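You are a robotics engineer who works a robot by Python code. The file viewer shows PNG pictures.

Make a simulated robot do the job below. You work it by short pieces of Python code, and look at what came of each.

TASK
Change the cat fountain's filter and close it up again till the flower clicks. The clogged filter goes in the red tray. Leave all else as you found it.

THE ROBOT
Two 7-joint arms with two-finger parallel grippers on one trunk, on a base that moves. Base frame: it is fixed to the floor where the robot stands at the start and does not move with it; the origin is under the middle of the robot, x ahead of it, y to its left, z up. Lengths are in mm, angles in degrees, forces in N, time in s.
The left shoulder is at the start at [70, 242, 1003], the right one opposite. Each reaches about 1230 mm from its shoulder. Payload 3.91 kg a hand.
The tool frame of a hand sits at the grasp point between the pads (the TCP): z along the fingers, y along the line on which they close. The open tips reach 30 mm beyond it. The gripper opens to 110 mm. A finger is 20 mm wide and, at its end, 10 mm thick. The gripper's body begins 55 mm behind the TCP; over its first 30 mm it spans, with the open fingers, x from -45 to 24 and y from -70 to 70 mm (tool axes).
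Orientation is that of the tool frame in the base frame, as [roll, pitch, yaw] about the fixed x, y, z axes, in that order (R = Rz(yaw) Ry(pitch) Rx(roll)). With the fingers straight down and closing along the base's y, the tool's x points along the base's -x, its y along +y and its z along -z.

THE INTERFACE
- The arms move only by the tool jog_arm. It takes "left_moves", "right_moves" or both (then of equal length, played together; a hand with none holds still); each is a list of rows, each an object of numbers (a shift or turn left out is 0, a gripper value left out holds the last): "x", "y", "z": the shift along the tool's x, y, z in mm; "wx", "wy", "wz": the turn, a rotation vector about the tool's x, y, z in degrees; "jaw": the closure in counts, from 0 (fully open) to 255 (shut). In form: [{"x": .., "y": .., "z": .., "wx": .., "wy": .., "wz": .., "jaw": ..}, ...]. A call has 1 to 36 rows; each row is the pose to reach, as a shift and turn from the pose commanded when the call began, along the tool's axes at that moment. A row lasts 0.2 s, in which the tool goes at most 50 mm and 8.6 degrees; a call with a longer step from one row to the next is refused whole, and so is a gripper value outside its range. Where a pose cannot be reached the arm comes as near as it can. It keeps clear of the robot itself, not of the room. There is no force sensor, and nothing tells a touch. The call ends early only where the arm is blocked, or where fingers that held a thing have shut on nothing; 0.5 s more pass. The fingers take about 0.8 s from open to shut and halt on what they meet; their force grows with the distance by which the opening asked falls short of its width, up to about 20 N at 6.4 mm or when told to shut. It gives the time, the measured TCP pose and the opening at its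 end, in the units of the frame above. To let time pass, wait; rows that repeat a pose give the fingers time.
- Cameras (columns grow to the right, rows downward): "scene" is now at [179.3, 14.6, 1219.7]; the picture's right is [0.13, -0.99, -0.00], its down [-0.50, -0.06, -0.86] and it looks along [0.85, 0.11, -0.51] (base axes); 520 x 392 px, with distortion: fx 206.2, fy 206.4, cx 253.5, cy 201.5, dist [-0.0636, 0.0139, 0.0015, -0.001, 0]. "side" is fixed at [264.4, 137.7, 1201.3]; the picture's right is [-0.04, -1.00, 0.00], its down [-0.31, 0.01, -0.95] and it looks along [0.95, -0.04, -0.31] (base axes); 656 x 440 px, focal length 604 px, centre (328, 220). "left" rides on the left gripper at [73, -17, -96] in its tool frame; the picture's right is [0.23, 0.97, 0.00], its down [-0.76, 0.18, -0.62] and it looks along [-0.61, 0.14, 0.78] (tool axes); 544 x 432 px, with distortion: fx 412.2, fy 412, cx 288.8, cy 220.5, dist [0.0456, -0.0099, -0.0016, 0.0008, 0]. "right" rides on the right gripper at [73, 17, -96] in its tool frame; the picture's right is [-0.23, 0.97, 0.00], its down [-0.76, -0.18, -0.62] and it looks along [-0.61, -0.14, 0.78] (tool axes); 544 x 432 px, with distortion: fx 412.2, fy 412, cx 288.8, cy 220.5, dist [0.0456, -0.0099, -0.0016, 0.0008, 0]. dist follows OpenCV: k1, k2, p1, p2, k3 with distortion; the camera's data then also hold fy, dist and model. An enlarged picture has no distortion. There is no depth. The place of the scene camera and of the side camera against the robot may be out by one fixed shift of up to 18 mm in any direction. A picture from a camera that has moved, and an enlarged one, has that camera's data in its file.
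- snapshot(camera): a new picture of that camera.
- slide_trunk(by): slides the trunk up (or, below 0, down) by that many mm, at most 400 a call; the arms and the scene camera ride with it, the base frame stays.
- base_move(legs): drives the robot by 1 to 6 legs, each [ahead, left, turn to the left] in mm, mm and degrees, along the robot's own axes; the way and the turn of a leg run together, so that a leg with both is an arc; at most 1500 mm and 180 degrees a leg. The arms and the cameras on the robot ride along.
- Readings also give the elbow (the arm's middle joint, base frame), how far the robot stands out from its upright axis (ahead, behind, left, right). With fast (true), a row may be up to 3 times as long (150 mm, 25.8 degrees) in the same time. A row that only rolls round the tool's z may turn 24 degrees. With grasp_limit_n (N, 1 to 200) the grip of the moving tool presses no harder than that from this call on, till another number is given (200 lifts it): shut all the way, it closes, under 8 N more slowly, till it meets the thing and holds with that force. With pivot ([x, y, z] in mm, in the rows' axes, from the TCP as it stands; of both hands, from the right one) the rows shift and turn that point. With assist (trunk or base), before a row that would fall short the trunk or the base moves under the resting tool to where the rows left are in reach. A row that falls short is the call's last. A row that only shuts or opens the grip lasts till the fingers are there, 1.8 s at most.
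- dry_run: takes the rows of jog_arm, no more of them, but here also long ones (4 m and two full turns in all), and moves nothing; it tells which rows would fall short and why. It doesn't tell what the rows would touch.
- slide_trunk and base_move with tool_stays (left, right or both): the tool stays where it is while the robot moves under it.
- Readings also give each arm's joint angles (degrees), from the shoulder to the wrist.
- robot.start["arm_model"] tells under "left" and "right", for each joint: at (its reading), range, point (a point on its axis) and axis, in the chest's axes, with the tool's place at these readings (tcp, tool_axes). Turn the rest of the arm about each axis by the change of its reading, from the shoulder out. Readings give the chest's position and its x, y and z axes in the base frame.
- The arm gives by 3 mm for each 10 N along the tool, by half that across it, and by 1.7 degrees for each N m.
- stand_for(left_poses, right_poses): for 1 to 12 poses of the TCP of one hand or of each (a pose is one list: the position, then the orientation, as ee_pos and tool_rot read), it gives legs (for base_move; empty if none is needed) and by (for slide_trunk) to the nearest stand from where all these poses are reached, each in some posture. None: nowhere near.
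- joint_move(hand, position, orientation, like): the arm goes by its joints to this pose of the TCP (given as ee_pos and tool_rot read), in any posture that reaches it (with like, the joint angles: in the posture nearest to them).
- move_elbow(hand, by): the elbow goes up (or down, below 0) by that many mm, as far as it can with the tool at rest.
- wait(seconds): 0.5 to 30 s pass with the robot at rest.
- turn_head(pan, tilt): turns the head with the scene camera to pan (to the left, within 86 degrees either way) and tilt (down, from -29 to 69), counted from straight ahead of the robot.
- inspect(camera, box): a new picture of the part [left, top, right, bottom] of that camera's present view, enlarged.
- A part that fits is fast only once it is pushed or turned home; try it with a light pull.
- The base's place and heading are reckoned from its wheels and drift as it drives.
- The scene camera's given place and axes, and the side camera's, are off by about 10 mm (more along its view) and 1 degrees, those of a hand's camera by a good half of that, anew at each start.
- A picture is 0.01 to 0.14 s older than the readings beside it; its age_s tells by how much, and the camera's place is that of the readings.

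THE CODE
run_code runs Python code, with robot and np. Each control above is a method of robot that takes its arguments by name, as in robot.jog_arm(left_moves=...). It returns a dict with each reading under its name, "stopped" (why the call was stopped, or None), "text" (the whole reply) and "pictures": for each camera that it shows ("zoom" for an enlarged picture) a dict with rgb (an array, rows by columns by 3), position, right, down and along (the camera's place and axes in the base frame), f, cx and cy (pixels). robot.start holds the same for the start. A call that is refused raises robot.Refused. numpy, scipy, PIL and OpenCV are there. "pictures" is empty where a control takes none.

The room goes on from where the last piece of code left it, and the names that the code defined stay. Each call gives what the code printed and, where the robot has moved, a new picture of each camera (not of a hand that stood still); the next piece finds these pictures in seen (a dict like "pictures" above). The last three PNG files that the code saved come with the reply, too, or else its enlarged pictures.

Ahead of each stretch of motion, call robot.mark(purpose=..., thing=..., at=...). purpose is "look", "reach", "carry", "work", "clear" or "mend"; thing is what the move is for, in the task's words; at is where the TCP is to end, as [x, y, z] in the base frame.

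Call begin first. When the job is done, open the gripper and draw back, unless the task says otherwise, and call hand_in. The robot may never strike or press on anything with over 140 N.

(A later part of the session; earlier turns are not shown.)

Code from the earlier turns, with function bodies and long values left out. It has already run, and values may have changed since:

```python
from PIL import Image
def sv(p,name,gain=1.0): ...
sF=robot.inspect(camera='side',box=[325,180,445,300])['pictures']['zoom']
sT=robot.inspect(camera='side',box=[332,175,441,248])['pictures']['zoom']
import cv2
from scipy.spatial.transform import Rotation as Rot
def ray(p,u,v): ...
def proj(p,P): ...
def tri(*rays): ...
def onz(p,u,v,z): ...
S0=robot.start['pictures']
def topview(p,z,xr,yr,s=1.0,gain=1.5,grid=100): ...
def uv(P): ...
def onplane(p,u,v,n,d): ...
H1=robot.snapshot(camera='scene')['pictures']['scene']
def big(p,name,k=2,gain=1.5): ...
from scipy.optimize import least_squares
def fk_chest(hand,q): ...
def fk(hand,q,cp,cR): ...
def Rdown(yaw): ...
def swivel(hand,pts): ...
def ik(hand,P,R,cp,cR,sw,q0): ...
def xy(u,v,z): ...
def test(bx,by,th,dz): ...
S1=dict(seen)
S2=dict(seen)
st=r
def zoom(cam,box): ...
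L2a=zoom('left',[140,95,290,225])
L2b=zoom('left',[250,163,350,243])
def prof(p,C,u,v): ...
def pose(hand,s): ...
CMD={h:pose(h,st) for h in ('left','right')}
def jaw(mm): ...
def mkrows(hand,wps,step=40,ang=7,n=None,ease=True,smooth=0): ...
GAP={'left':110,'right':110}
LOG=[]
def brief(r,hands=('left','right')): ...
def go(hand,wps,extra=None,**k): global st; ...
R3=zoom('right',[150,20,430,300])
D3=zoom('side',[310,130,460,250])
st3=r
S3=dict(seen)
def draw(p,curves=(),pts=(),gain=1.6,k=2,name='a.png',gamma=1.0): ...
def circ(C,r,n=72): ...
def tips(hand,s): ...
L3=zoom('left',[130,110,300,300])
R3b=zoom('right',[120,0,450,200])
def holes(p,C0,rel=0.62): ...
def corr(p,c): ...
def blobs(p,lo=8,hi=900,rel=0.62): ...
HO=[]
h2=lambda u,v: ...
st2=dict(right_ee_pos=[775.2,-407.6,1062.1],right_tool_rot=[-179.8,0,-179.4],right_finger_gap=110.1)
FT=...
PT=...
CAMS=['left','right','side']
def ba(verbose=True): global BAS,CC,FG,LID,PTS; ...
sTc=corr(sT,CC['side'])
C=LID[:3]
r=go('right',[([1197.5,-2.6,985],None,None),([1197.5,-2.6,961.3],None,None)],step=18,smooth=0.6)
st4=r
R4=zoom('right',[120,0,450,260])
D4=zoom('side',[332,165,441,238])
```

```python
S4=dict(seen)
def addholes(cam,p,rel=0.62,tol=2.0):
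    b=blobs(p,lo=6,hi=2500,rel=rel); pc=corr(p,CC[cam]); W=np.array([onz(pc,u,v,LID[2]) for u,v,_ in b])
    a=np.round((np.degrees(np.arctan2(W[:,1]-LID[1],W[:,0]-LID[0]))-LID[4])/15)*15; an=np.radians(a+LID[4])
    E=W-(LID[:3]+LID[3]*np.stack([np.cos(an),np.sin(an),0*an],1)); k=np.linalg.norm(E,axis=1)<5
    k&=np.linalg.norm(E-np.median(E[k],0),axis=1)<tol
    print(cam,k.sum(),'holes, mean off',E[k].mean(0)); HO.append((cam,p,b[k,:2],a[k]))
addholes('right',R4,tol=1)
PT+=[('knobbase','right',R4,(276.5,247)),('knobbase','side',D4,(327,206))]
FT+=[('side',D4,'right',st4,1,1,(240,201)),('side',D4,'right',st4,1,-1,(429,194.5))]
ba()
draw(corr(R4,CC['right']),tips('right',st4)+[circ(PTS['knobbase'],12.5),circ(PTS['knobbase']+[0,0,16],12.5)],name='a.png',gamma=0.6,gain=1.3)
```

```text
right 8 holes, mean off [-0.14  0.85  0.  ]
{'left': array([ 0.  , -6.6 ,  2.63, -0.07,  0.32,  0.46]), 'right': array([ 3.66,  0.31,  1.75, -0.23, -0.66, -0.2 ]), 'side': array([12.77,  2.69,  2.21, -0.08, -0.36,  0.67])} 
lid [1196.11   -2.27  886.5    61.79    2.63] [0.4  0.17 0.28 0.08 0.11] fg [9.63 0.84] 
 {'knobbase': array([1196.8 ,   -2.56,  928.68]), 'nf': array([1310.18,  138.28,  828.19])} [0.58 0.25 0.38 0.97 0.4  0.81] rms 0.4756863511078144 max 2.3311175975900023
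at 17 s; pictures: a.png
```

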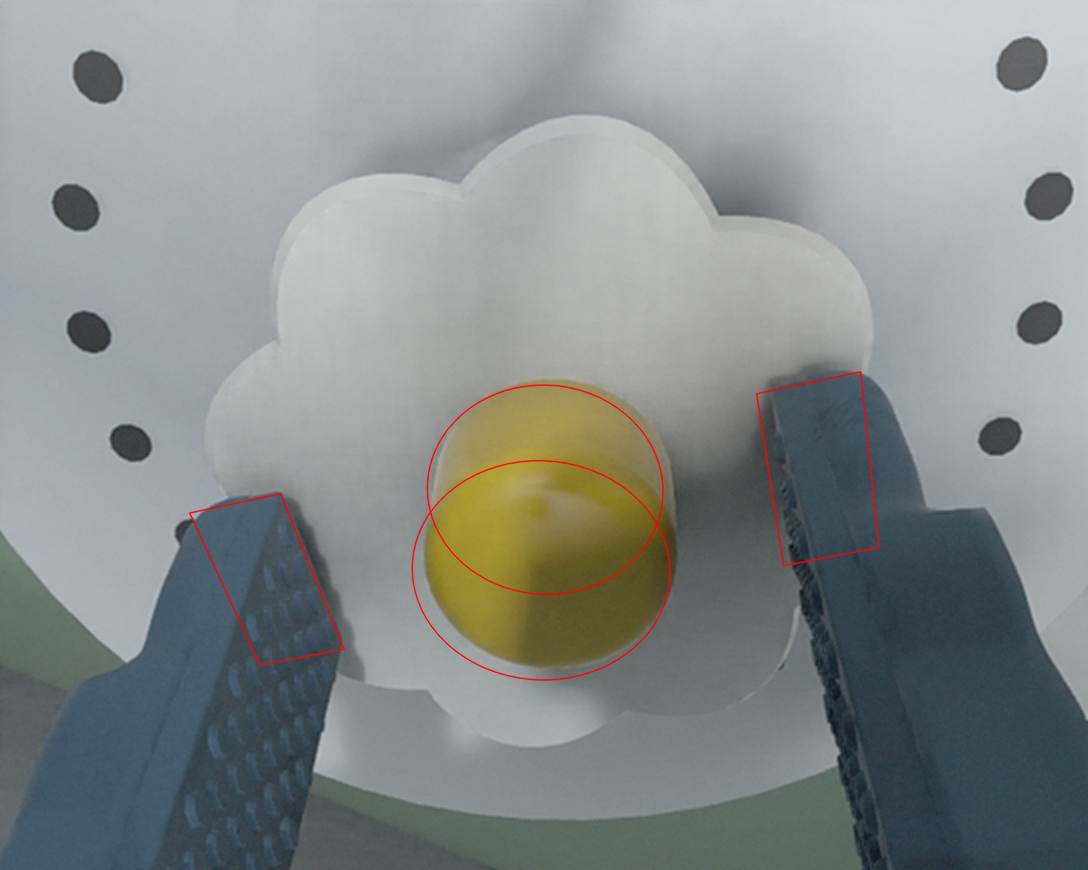

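```python
def delta(hand,steps,extra=None):
    """steps: list of (world shift from commanded pose, jaw counts or None)"""
    global st
    P0,R0=CMD[hand]; rows=[]
    for d,j in steps:
        t=R0.T@np.array(d,float); row=dict(x=float(t[0]),y=float(t[1]),z=float(t[2]))
        if j is not None: row['jaw']=int(j); GAP[hand]=110-j/255*110
        rows.append(row)
    r=robot.jog_arm(**{hand+'_moves':rows},**(extra or {})); st=r; LOG.append(r)
    CMD[hand]=(P0+np.array(steps[-1][0],float),R0) if r['stopped'] is None else pose(hand,r)
    brief(r,(hand,)); print('cmd',CMD[hand][0])
    if r['stopped'] is not None: print(r['text'])
    return r
r=delta('right',[([-1.7,1.2,-3],jaw(36)),([-1.7,1.2,-3],255)])
st5=r; CMD_FL=CMD['right'][0].copy()
R5=zoom('right',[120,0,450,260]); sv(R5,'a.png',1.8)
D5=zoom('side',[332,165,441,238]); sv(D5,'b.png',1.9)
```

```text
t 18.1 stopped None
right [1198.0, -2.3, 961.1] [179.9, -0.2, -179.9] gap 23.5 q [77.1, -4.5, -83.1, 51.9, -105.2, 87.8, -136.2] E uv [ 809.  306. 1189.]
chest [267.4, -39.3, 1301.8] [251.9, -43.7, -11.9]
cmd [1195.8   -1.4  958.3]
at 18 s; pictures: scene, right, side, a.png, b.png
```

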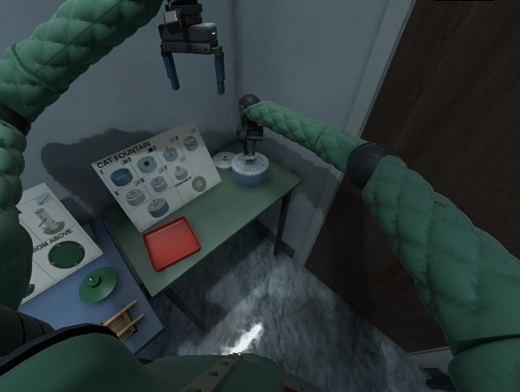

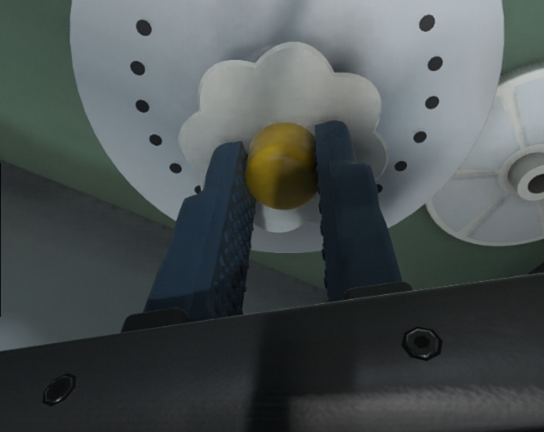

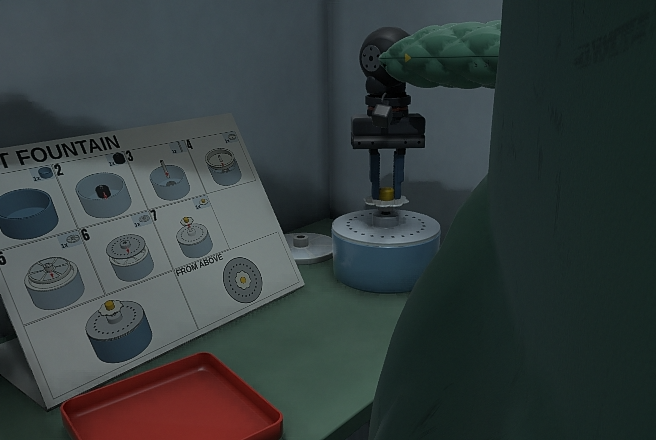

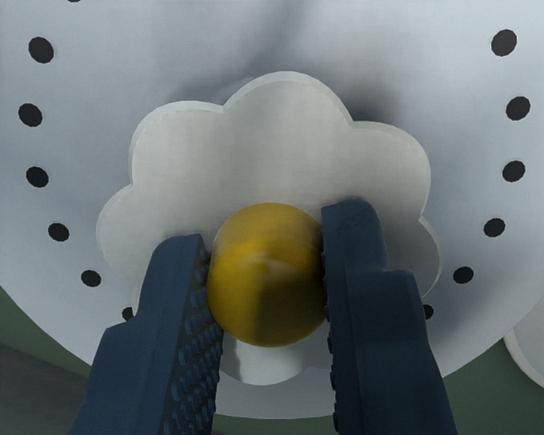

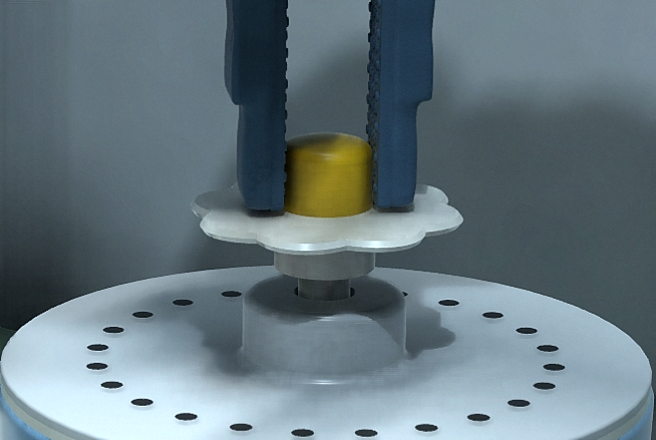

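```python
robot.mark(purpose='work',thing="cat fountain's flower",at=[1198,-2.3,977])
r=delta('right',[([0.3,0,3],None),([0.7,-.2,7],None),([1,-.3,12],None),([1.2,-.4,18],None)])
R6=zoom('right',[120,0,450,260]); sv(R6,'a.png',1.8)
D6=zoom('side',[332,165,441,238]); sv(D6,'b.png',1.9)
D6b=zoom('side',[325,180,445,300]); sv(D6b,'c.png',1.9)
```

```text
t 19.3 stopped None
right [1198.1, -2.3, 977.5] [180.0, -0.1, -179.9] gap 23.5 q [78.1, -4.3, -82.7, 52.4, -104.6, 88.7, -136.0] E uv [ 808.  305. 1198.]
chest [267.7, -39.1, 1301.8] [251.9, -43.7, -11.9]
cmd [1197.    -1.8  976.3]
at 19 s; pictures: scene, right, side, a.png, b.png, c.png
```

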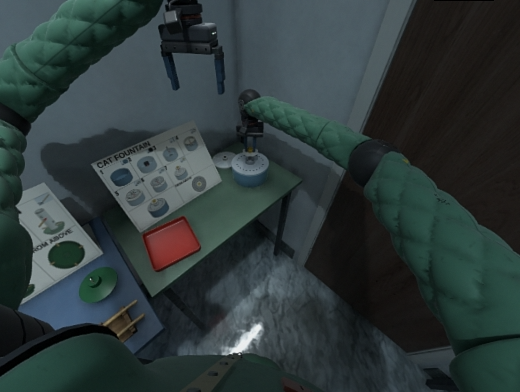

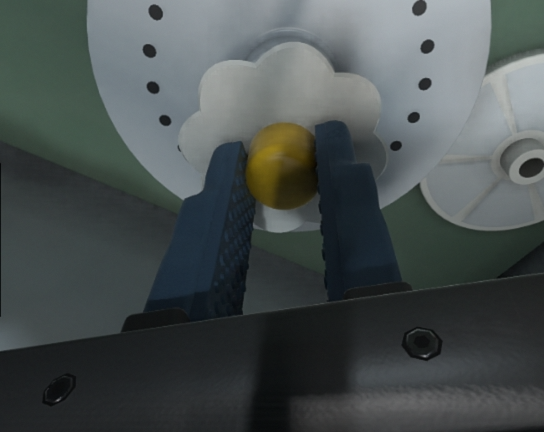

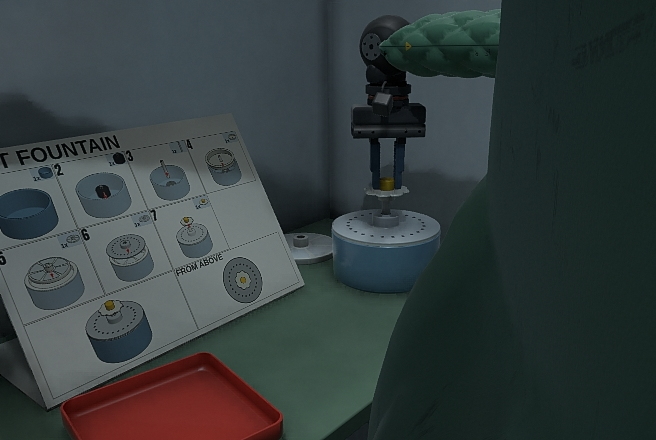

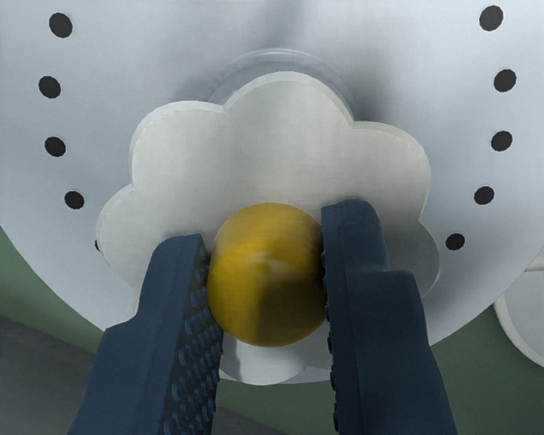

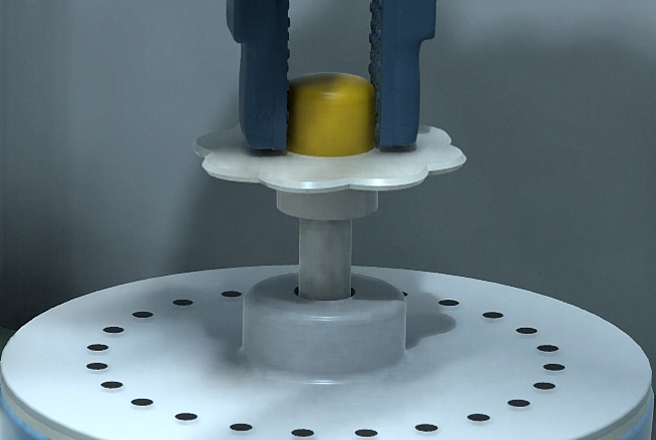

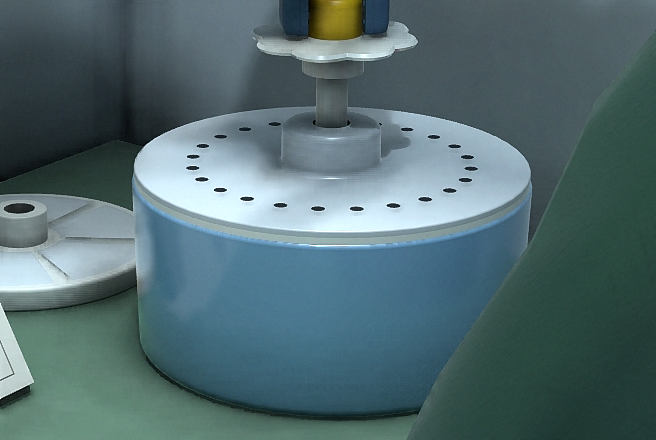

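```python
robot.mark(purpose='work',thing="cat fountain's flower",at=[1198,-2.3,993])
r=delta('right',[([0.2,0,7],None),([0.4,0,16],None)])
st7=r
R7=zoom('right',[120,0,450,260]); sv(R7,'a.png',1.8)
D7=zoom('side',[332,165,441,238]); sv(D7,'b.png',1.9)
```

```text
t 20.1 stopped None
right [1197.6, -3.4, 993.6] [179.9, -0.1, -179.9] gap 23.5 q [79.0, -4.1, -82.4, 52.9, -104.1, 89.5, -135.8] E uv [ 812.  304. 1203.]
chest [267.5, -39.3, 1301.8] [251.9, -43.7, -11.9]
cmd [1197.4   -1.8  992.3]
at 20 s; pictures: scene, right, side, a.png, b.png
```

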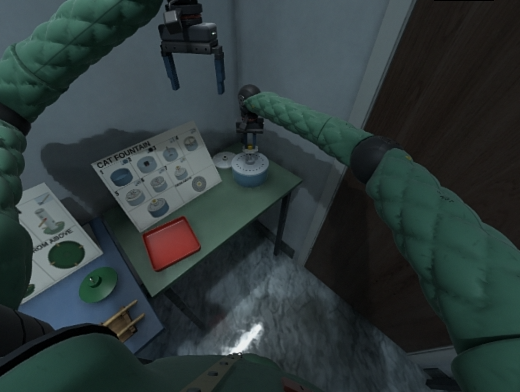

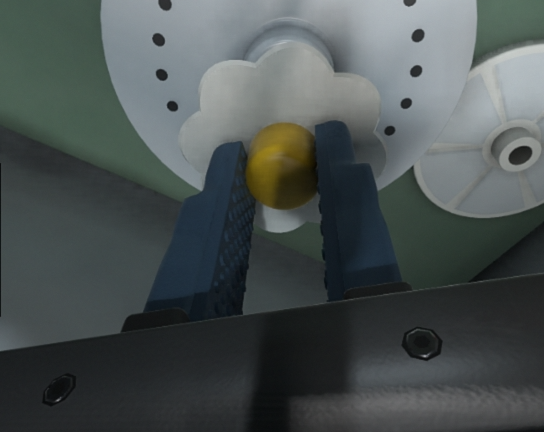

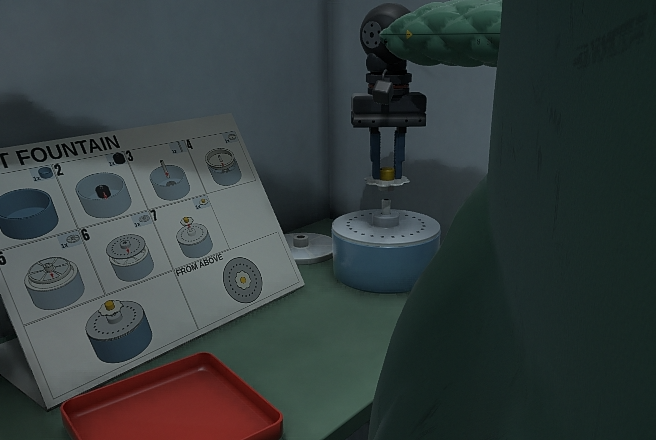

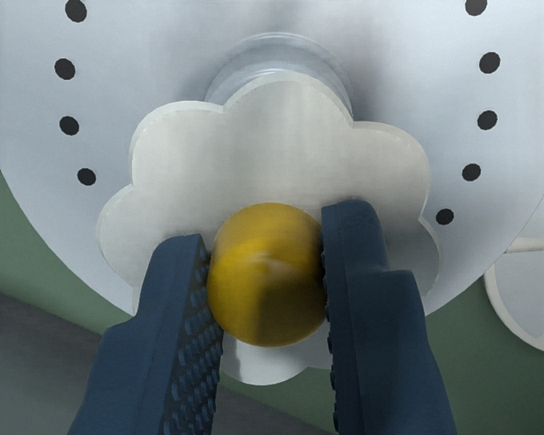

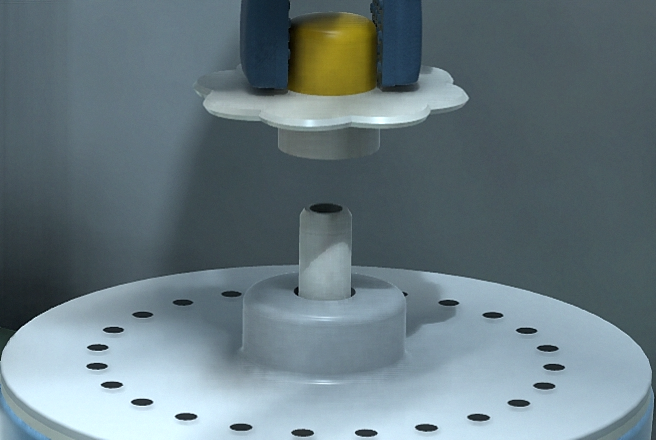

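```python
addholes('right',R5,tol=1);addholes('right',R7,tol=1)
rr,endR,_=mkrows('right',[([1185,-17,1012],None,None),([1010,-220,1020],None,None)],step=42,smooth=0.6)
lr,endL,gL=mkrows('left',[([1100,70,1150],Rdown(-5),90),([1196,-2.3,1030],Rdown(0),72),([1196,-2.3,995],Rdown(0),70)],step=38,smooth=1.0)
rr=rr+[rr[-1]]*(len(lr)-len(rr))
d=robot.dry_run(left_moves=lr,right_moves=rr); print(len(lr),d['text'])
assert 'every row is in reach' in d['text']
robot.mark(purpose='reach',thing="cat fountain's lid",at=[1196,-2.3,919])
r=robot.jog_arm(left_moves=lr,right_moves=rr); st=st8=r; brief(r)
if r['stopped'] is None: CMD['left']=endL;CMD['right']=endR;GAP['left']=gL
L8=zoom('left',[100,0,450,260]); sv(L8,'a.png',1.8)
D8=zoom('side',[310,150,460,250]); sv(D8,'b.png',1.9)
```

```text
right 10 holes, mean off [-0.62  1.35  0.  ]
right 7 holes, mean off [0.61 1.04 0.  ]
13 every row is in reach
t 23.9 stopped None
left [1195.7, -1.1, 999.1] [179.9, -0.3, 179.6] gap 71.0 q [79.6, 38.2, -84.6, 81.5, 81.8, -87.5, 54.9] E uv [ 369.  875. 1226.]
right [1008.6, -220.9, 1021.8] [179.9, -0.1, -179.9] gap 23.5 q [76.2, 28.8, -80.5, 98.9, -102.0, 94.2, -123.4] E uv [ 924.   18. 1190.]
chest [267.2, -41.8, 1302.1] [251.9, -43.7, -11.9]
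at 24 s; pictures: scene, right, left, side, a.png, b.png
```

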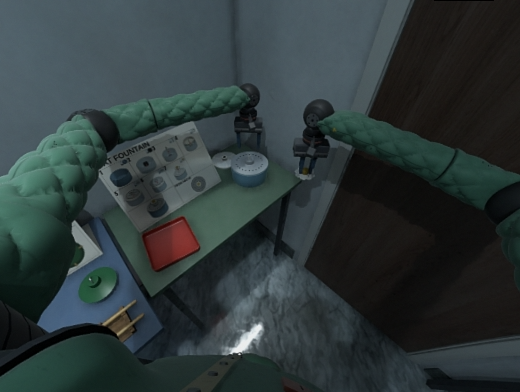

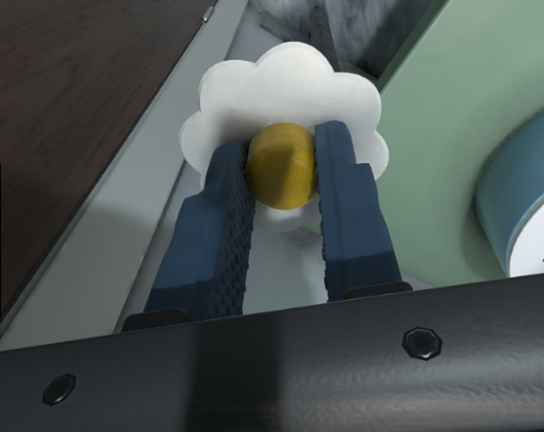

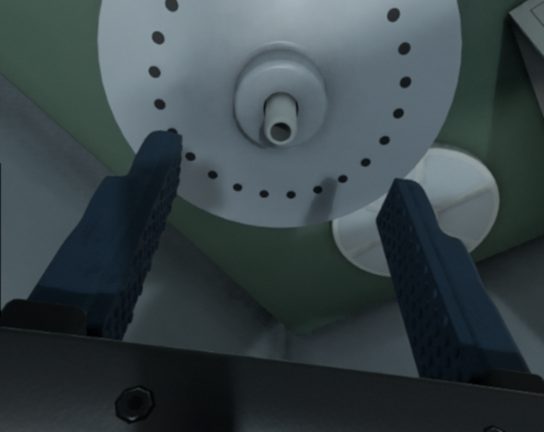

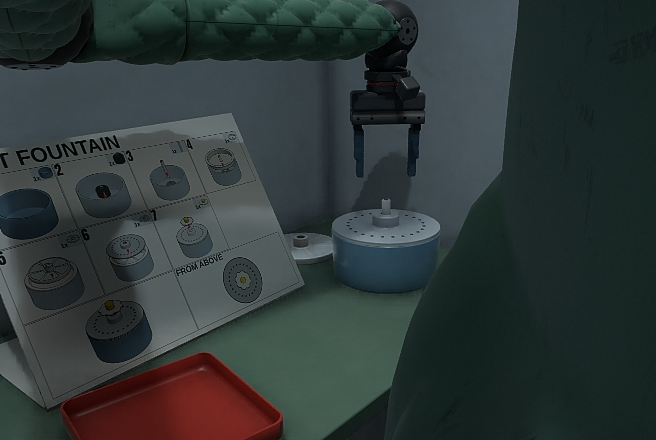

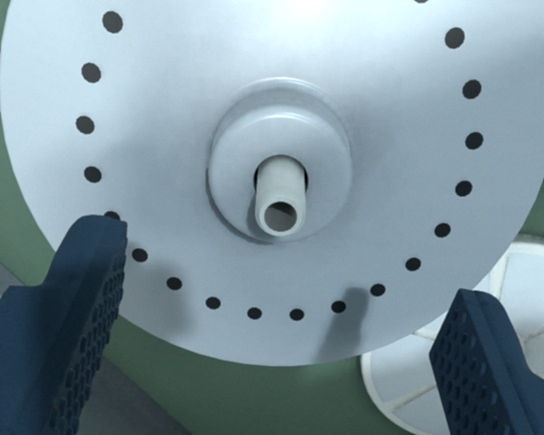

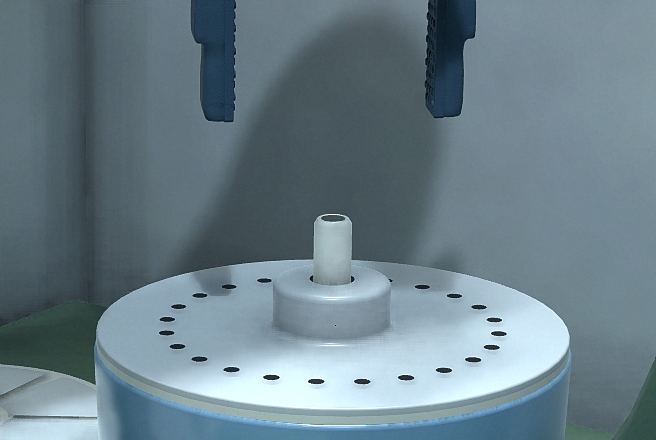

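```python
S8=dict(seen)
addholes('left',L8,tol=1)
FT+=[('left',L8,'left',st8,1,-1,(126.5,222)),('left',L8,'left',st8,1,1,(459,288.5)),('left',L8,'left',st8,-1,1,(429,355)),
     ('side',D8,'left',st8,1,1,(233.5,121.5)),('side',D8,'left',st8,1,-1,(434,118))]
PT+=[('tube','left',L8,(280.3,216.3)),('tube','side',D8,(333,217.5)),('tube','side',D7,(326,208))]
ba()
print('L8 pos',L8['position'],S8['left']['position'], pose('left',st8)[0]+pose('left',st8)[1]@[73,-17,-96])
T=PTS['tube']
draw(corr(L8,CC['left']),tips('left',st8)+[circ(T,4.5),circ([T[0],T[1],905],8.4),circ(LID[:3],22),circ(LID[:3],LID[3])],name='a.png',gamma=0.7,gain=1.3)
print('table z', [onz(corr(L3,CC['left']),*h2(927,47),z) for z in (800,805)], tri(ray(corr(L3,CC['left']),*h2(927,47)),ray(corr(S8['left'],CC['left']),508,13),ray(corr(sF,CC['side']),34,382)))
sFc=corr(sF,CC['side'])
o,d=ray(sFc,330,418); 
for rad in (78,82,85): t=(np.linalg.norm((T-o)[:2])-rad)/np.linalg.norm(d[:2]); print(rad,o+t*d)
```

```text
left 17 holes, mean off [ 0.52 -0.42  0.  ]
{'left': array([-0.25, -6.39,  2.23, -0.11,  0.35,  0.52]), 'right': array([ 3.77,  0.4 ,  1.78, -0.25, -0.76, -0.17]), 'side': array([11.97,  2.62,  1.48, -0.08, -0.32,  0.7 ])} 
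lid [1196.43   -2.29  886.44   61.84    2.57] [0.34 0.16 0.26 0.07 0.12] fg [9.61 0.92] 
 {'knobbase': array([1197.09,   -2.57,  928.69]), 'nf': array([1310.84,  138.36,  828.07]), 'tube': array([1196.41,   -2.38,  928.46])} [0.55 0.24 0.37 0.9  0.39 0.78 0.47 0.22 0.34] rms 0.6407326913940079 max 4.108388241359568
L8 pos [1122.5  -17.5 1095. ] [1122.5  -17.5 1095. ] [1123.09  -17.76 1095.45]
table z [array([1150.69,  131.81,  800.  ]), array([1148.37,  131.58,  805.  ])] (array([1148.75,  131.67,  805.14]), [0.4, 0.3, 0.2])
78 [1118.92    6.65  798.05]
82 [1114.95    7.2   799.91]
85 [1111.98    7.61  801.3 ]
at 24 s; pictures: a.png
```

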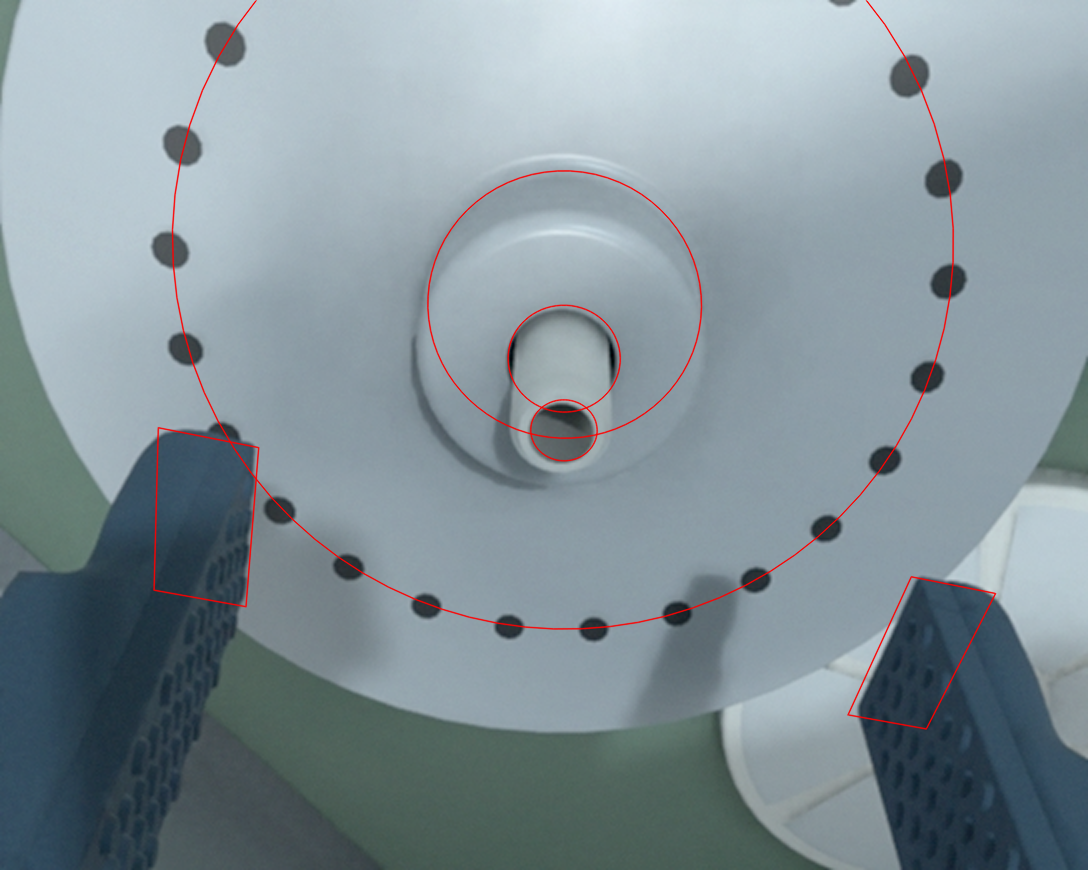

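```python
def to(hand,target,fr,j=None):
    """move so that the measured TCP goes to target; fr = fractions of the vertical way; lateral part is done early"""
    d=np.array(target,float)-np.array(st[hand+'_ee_pos'])
    js=j if isinstance(j,(list,tuple)) else [j]*len(fr)
    return delta(hand,[([d[0]*min(1,f*1.6),d[1]*min(1,f*1.6),d[2]*f],jj) for f,jj in zip(fr,js)])
robot.mark(purpose='reach',thing="cat fountain's lid",at=[1196.4,-2.4,919.5])
r=to('left',[1196.4,-2.4,920],[.2,.55,.85,1])
e=np.array([1196.4,-2.4,919.5])-r['left_ee_pos']; print(e)
assert np.abs(e).max()<4
r=delta('left',[(e,jaw(56)),(e,255)])
st9=r; CMD_LID=CMD['left'][0].copy()
L9=zoom('left',[60,0,500,330]); sv(L9,'a.png',1.8)
D9=zoom('side',[332,165,441,238]); sv(D9,'b.png',1.9)
```

```text
t 25.1 stopped None
left [1195.0, -4.1, 918.3] [179.9, -0.3, 179.6] gap 71.0 q [75.6, 36.9, -86.6, 78.9, 79.4, -82.4, 54.1] E uv [ 376.  863. 1191.]
chest [267.3, -42.0, 1301.9] [251.9, -43.7, -11.9]
cmd [1196.7   -3.6  915.9]
[1.4 1.7 1.2]
t 26.3 stopped None
left [1195.4, -2.6, 919.2] [-180.0, 0.0, -179.9] gap 43.6 q [75.5, 37.0, -86.5, 78.9, 79.2, -82.2, 54.4] E uv [ 376.  866. 1190.]
chest [267.3, -42.0, 1301.9] [251.9, -43.7, -11.9]
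cmd [1198.1   -1.9  917.1]
at 26 s; pictures: scene, left, side, a.png, b.png
```

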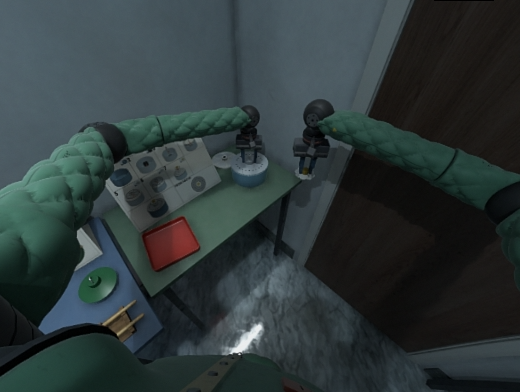

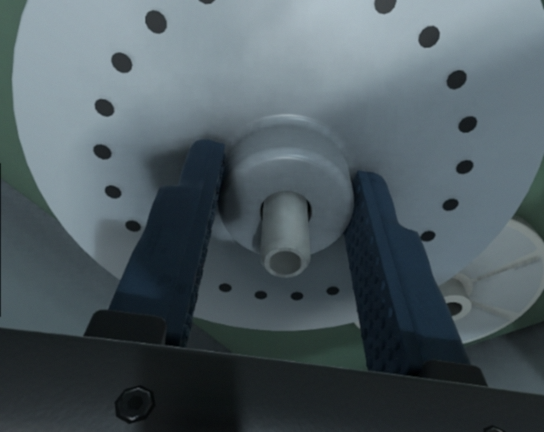

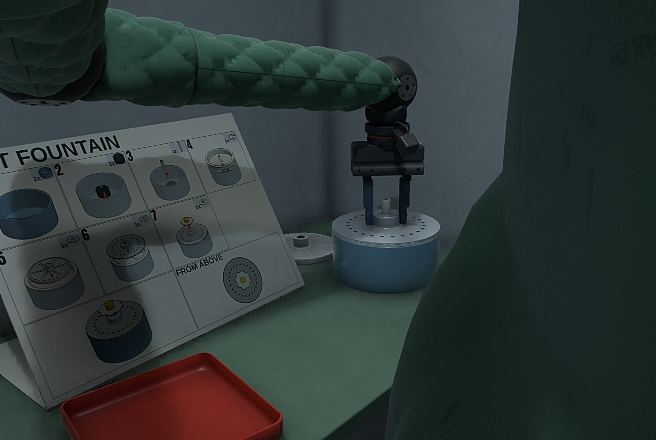

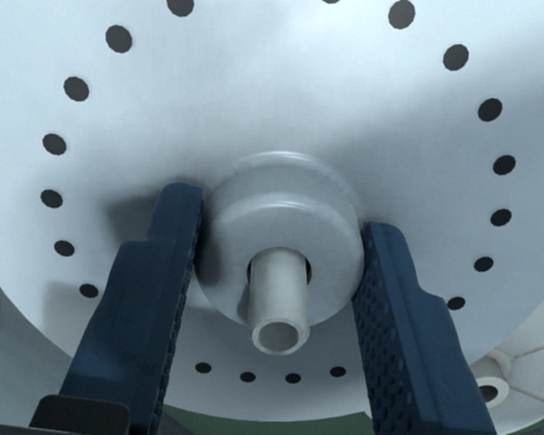

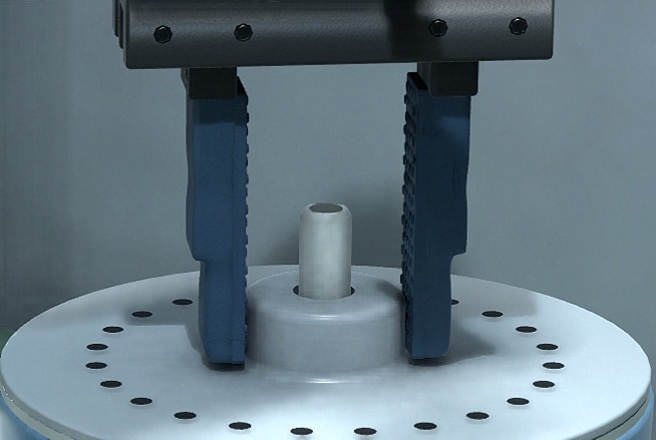

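```python
S9=dict(seen)
robot.mark(purpose='carry',thing="cat fountain's lid",at=[994,94,838])
r=delta('left',[([0,0,4],None),([0,0,14],None),([0,0,30],None),([0,0,50],None),([0,0,68],None),([0,0,76],None)])
st10=r
L10=zoom('left',[60,0,500,330]); sv(L10,'a.png',1.8)
D10=zoom('side',[315,150,460,265]); sv(D10,'b.png',2.0)
im=np.hstack([topview(corr(S2['left'],CC['left']),800,(700,1450),(-250,450),0.9),topview(corr(S1['side'],CC['side']),800,(700,1450),(-250,450),0.9)])
LP=xy(665,745,800); print(LP)
for o in (0,630): cv2.circle(im,(int((450-LP[1])*.9)+o,int((1450-LP[0])*.9)),int(88*.9),(255,0,255),1)
Image.fromarray(im).save('c.png')
```

```text
t 28.0 stopped None
left [1196.8, -1.0, 994.5] [-180.0, 0.0, -179.9] gap 43.6 q [79.5, 38.1, -84.8, 81.2, 81.7, -86.9, 55.1] E uv [ 374.  874. 1226.]
chest [267.3, -44.3, 1301.9] [251.9, -43.7, -11.9]
cmd [1198.1   -1.9  993.1]
[994.05  93.88 800.  ]
at 28 s; pictures: scene, left, side, a.png, b.png, c.png
```

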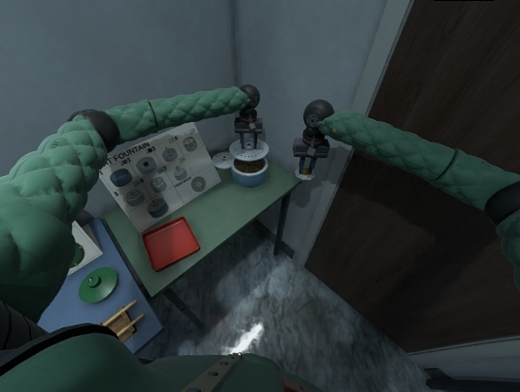

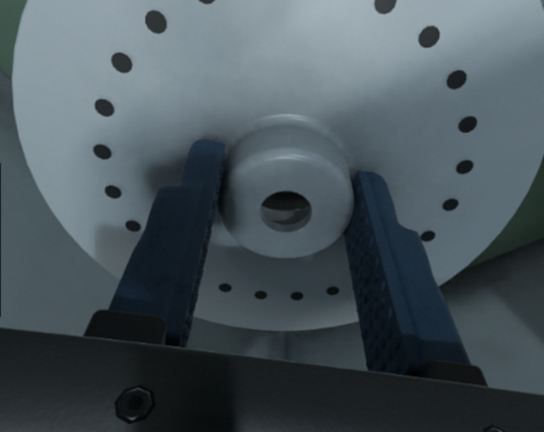

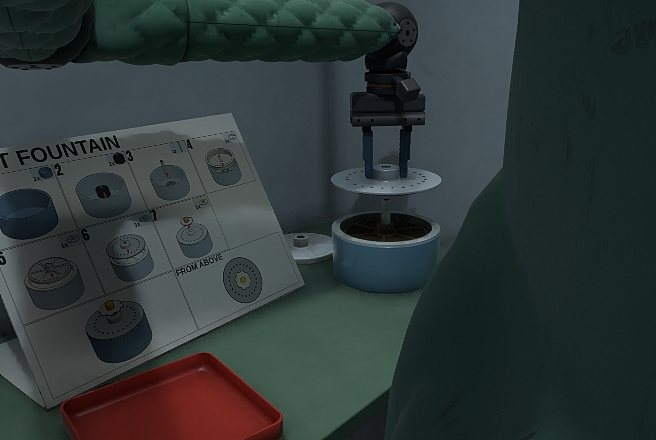

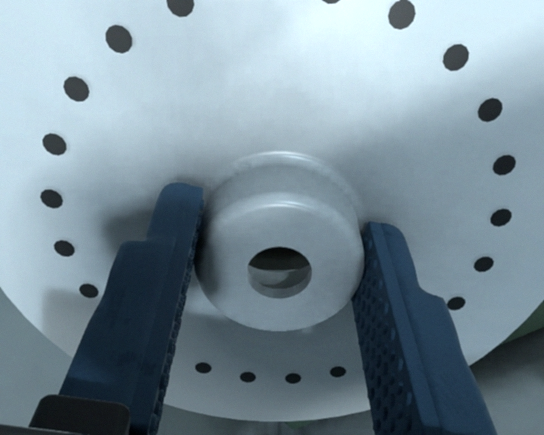

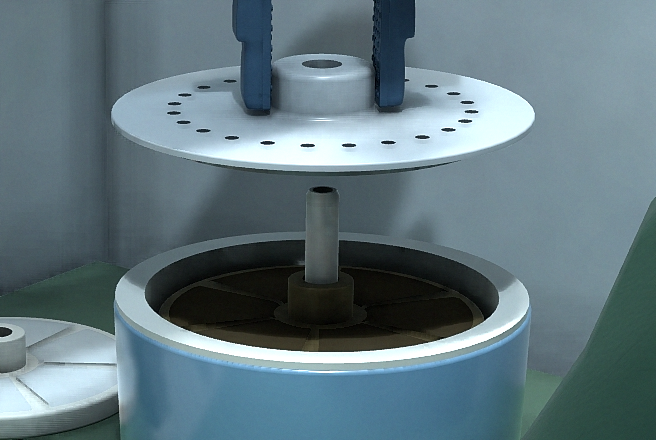

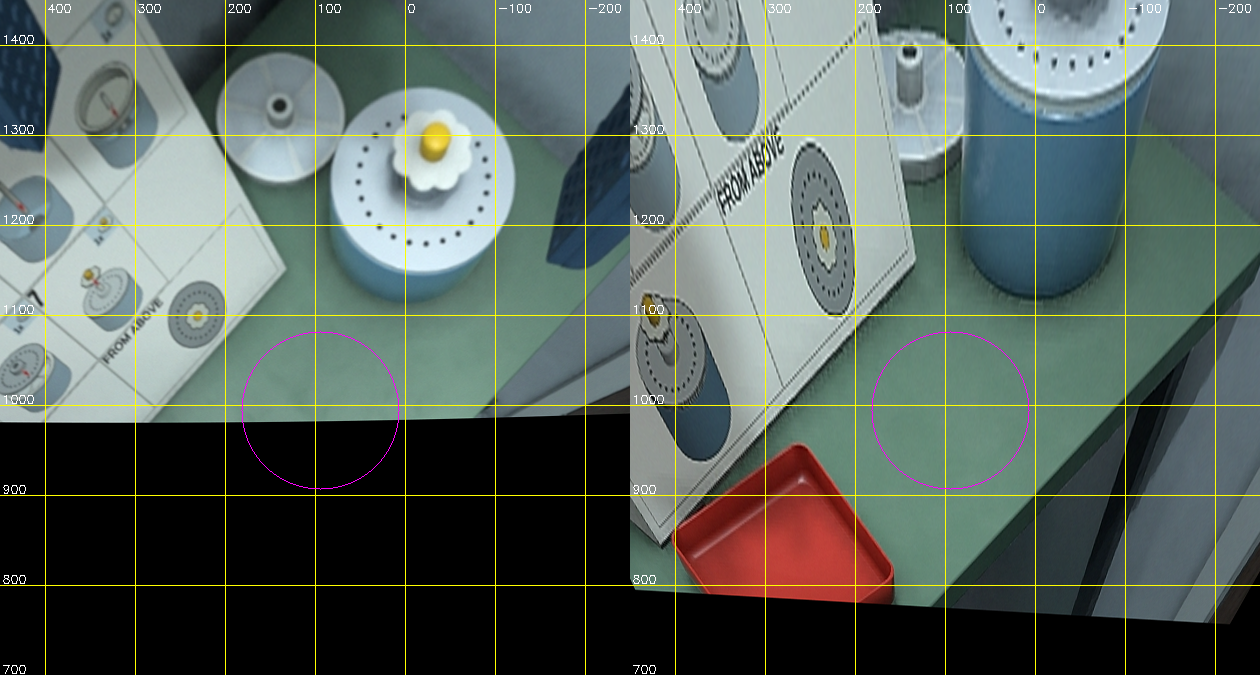

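```python
Dc=corr(D10,CC['side'])
def front(p,C,rad,u,v):
    o,d=ray(p,u,v); t=(np.linalg.norm((np.array(C)-o)[:2])-rad)/np.linalg.norm(d[:2]); return o+t*d
for nm,a,b in (('rim out',(114,298),(531,302)),('rim in',(145,294),(500,298)),('hub top',(288,281),(354,281)),('hub base',(287,314),(353,314)),('filter rim',(161,318),(484,320)),('lid hole',(302,64),(342,64)),('lid rim',(111,117),(535,117))):
    A=prof(Dc,T,*a);B=prof(Dc,T,*b); print(nm,round(np.linalg.norm(A-B),1),((A+B)/2))
for rad in (70,72,74): print('skirt',rad,front(Dc,T,rad,322,175.5))
print('lid rim bottom',front(Dc,T,88,322,167),'tray inner front',front(Dc,T,74,322,352),'tray inner back',front(Dc,T,-74,322,240.5),'filter back',front(Dc,T,-67,322,265))
NF=PTS['nf']; Lc=corr(L2b,CC['left'])
print('new filter front bottom',front(sFc,NF,67,15,311),'hub base',front(sFc,NF,14,18,248),'rim top',front(sFc,NF,67,15,291))
print(np.linalg.norm(onz(Lc,65,215,810)-onz(Lc,481,215,810)),np.linalg.norm(onz(Lc,233,257,828)-onz(Lc,315,257,828)),np.linalg.norm(onz(Lc,250,257,828)-onz(Lc,298.5,257,828)))
D10b=zoom('side',[332,180,441,253]); draw(D10b,gamma=0.55,gain=1.5,name='a.png')
```

```text
rim out 177.5 [1196.41   -2.35  879.23]
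rim in 151.0 [1196.39   -2.53  881.04]
hub top 28.0 [1196.42   -2.33  887.78]
hub base 28.1 [1196.44   -2.14  872.89]
filter rim 137.8 [1196.35   -2.79  870.64]
lid hole 16.5 [1196.56   -1.25  982.34]
lid rim 175.9 [1196.57   -1.25  959.76]
skirt 70 [1127.11    7.48  954.1 ]
skirt 72 [1125.13    7.75  954.66]
skirt 74 [1123.14    8.02  955.22]
lid rim bottom [1109.28    9.98  962.5 ] tray inner front [1122.98    6.86  882.56] tray inner back [1269.71  -12.57  882.86] filter back [1262.75  -11.8   873.34]
new filter front bottom [1243.81  140.54  800.09] hub base [1296.83  138.92  812.13] rim top [1243.81  140.26  810.28]
139.64826538196996 27.104746227598437 16.031522514511312
at 28 s; pictures: a.png
```

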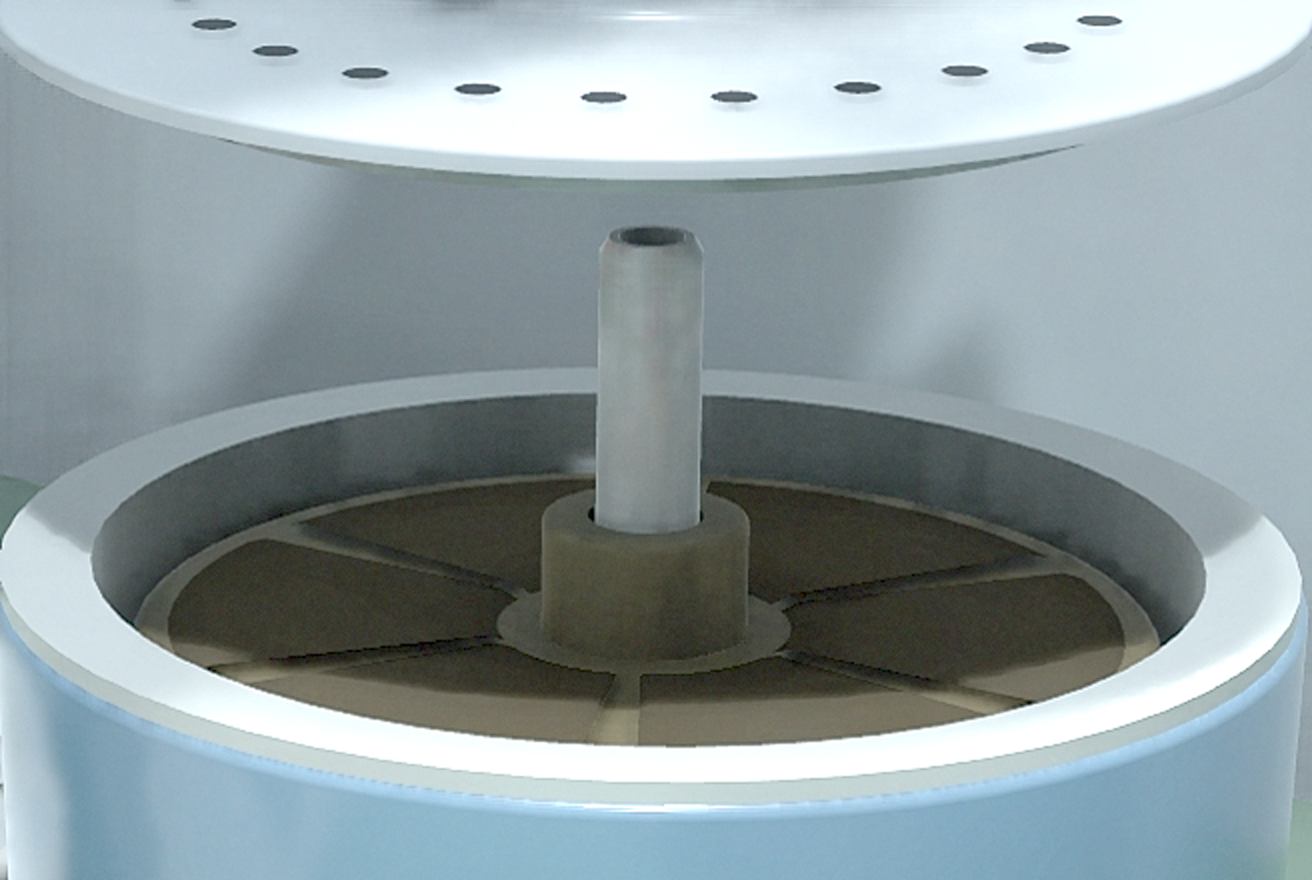

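```python
print('blue card BR',uv(tri(ray(S1['left'],422,79),ray(S0['left'],505,197))[0]),'TR',uv(tri(ray(S1['scene'],157,125),ray(S2['scene'],46,182),ray(H1,126,41))[0]))
r=go('left',[([1108,40,993],None,None),([1022,81,955],None,None),([991,95,905],None,None),([991,95,860],None,None)],step=40,smooth=0.8) if False else None
rows,end,_=mkrows('left',[([1108,40,993],None,None),([1022,81,955],None,None),([991,95,905],None,None),([991,95,853],None,None)],step=40,smooth=0.8)
last=dict(rows[-1]); last['z']+=9; rows.append(last)
r=robot.jog_arm(left_moves=rows); st=r; brief(r,('left',)); assert r['stopped'] is None
CMD['left']=(end[0]-[0,0,9],end[1])
D11=zoom('side',[260,270,440,390]); sv(D11,'a.png',2.0)
L11=zoom('left',[60,0,500,330]); sv(L11,'b.png',1.8)
```

```text
blue card BR [195.26 875.07 816.14] TR [ 187.43 1048.95 1070.18]
t 30.4 stopped None
left [987.2, 96.6, 844.2] [-180.0, 0.0, -179.9] gap 43.6 q [67.6, 55.3, -90.8, 109.1, 70.8, -76.0, 68.4] E uv [ 201.  913. 1171.]
chest [265.3, -42.4, 1301.9] [251.9, -43.7, -11.9]
at 30 s; pictures: scene, left, side, a.png, b.png
```

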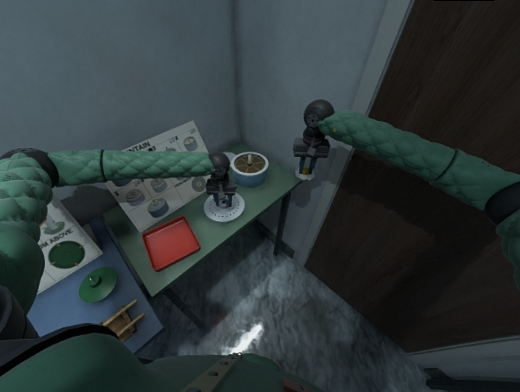

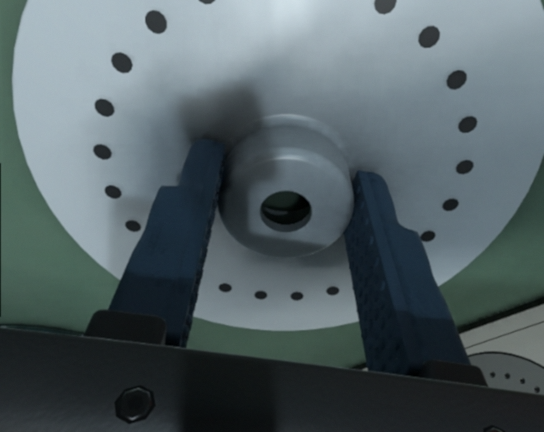

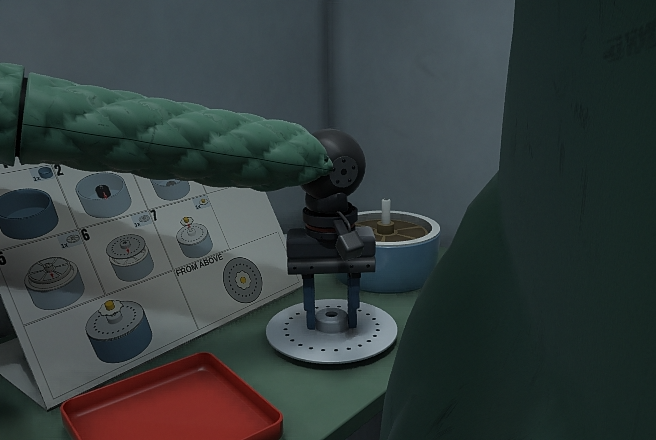

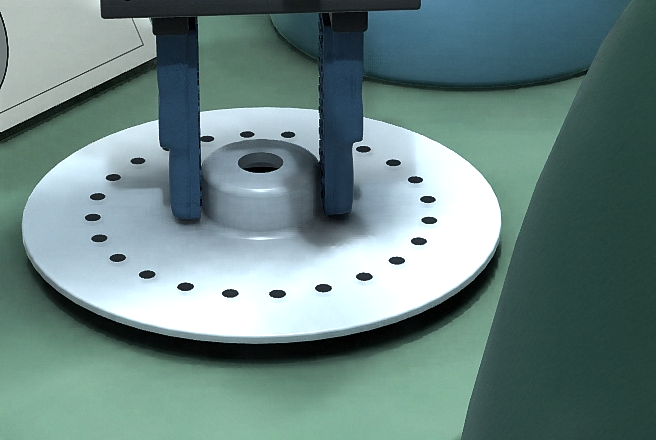

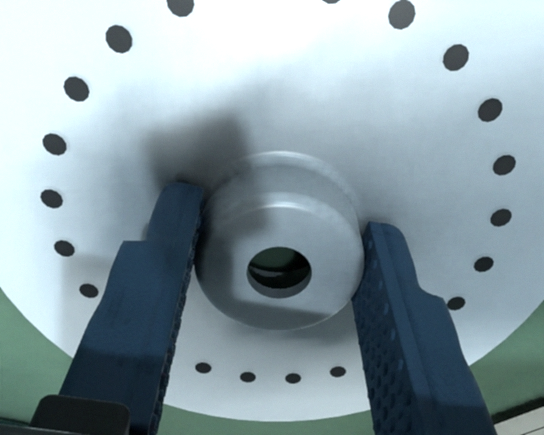

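```python
LID_SET=np.array(st['left_ee_pos']); CMD_LIDSET=CMD['left'][0].copy()
robot.mark(purpose='clear',thing="cat fountain's lid",at=[988,96,900])
r=delta('left',[([0,0,-0.6],jaw(64))])
r=delta('left',[([0,0,0],jaw(64))]) if r['left_finger_gap']<55 else r
robot.mark(purpose='reach',thing="clogged filter",at=[1196.4,-2.4,905])
r=go('left',[([991,95,895],None,64),([1050,68,965],None,60),([1150,20,985],None,54),([1198,-2.5,975],None,54),([1198,-2.5,945],None,54)],step=40,smooth=0.7)
st12=r
L12=zoom('left',[150,30,420,250]); sv(L12,'a.png',2.0)
D12=zoom('side',[332,180,441,253]); sv(D12,'b.png',2.0)
```

```text
t 31.0 stopped None
left [987.7, 96.9, 844.7] [-180.0, 0.0, -180.0] gap 63.4 q [67.6, 55.4, -90.7, 109.0, 70.9, -76.0, 68.3] E uv [ 200.  907. 1172.]
chest [265.3, -42.6, 1301.9] [251.9, -43.7, -11.9]
cmd [991.   95.  843.4]
t 33.5 stopped None
left [1197.8, -2.5, 947.4] [-179.7, 0.1, -179.9] gap 54.7 q [77.0, 37.5, -85.9, 79.8, 80.1, -83.7, 54.6] E uv [ 373.  866. 1202.]
chest [269.3, -41.7, 1301.4] [251.9, -43.7, -11.9]
cmd [1198.    -2.5  945. ]
at 33 s; pictures: scene, left, side, a.png, b.png
```

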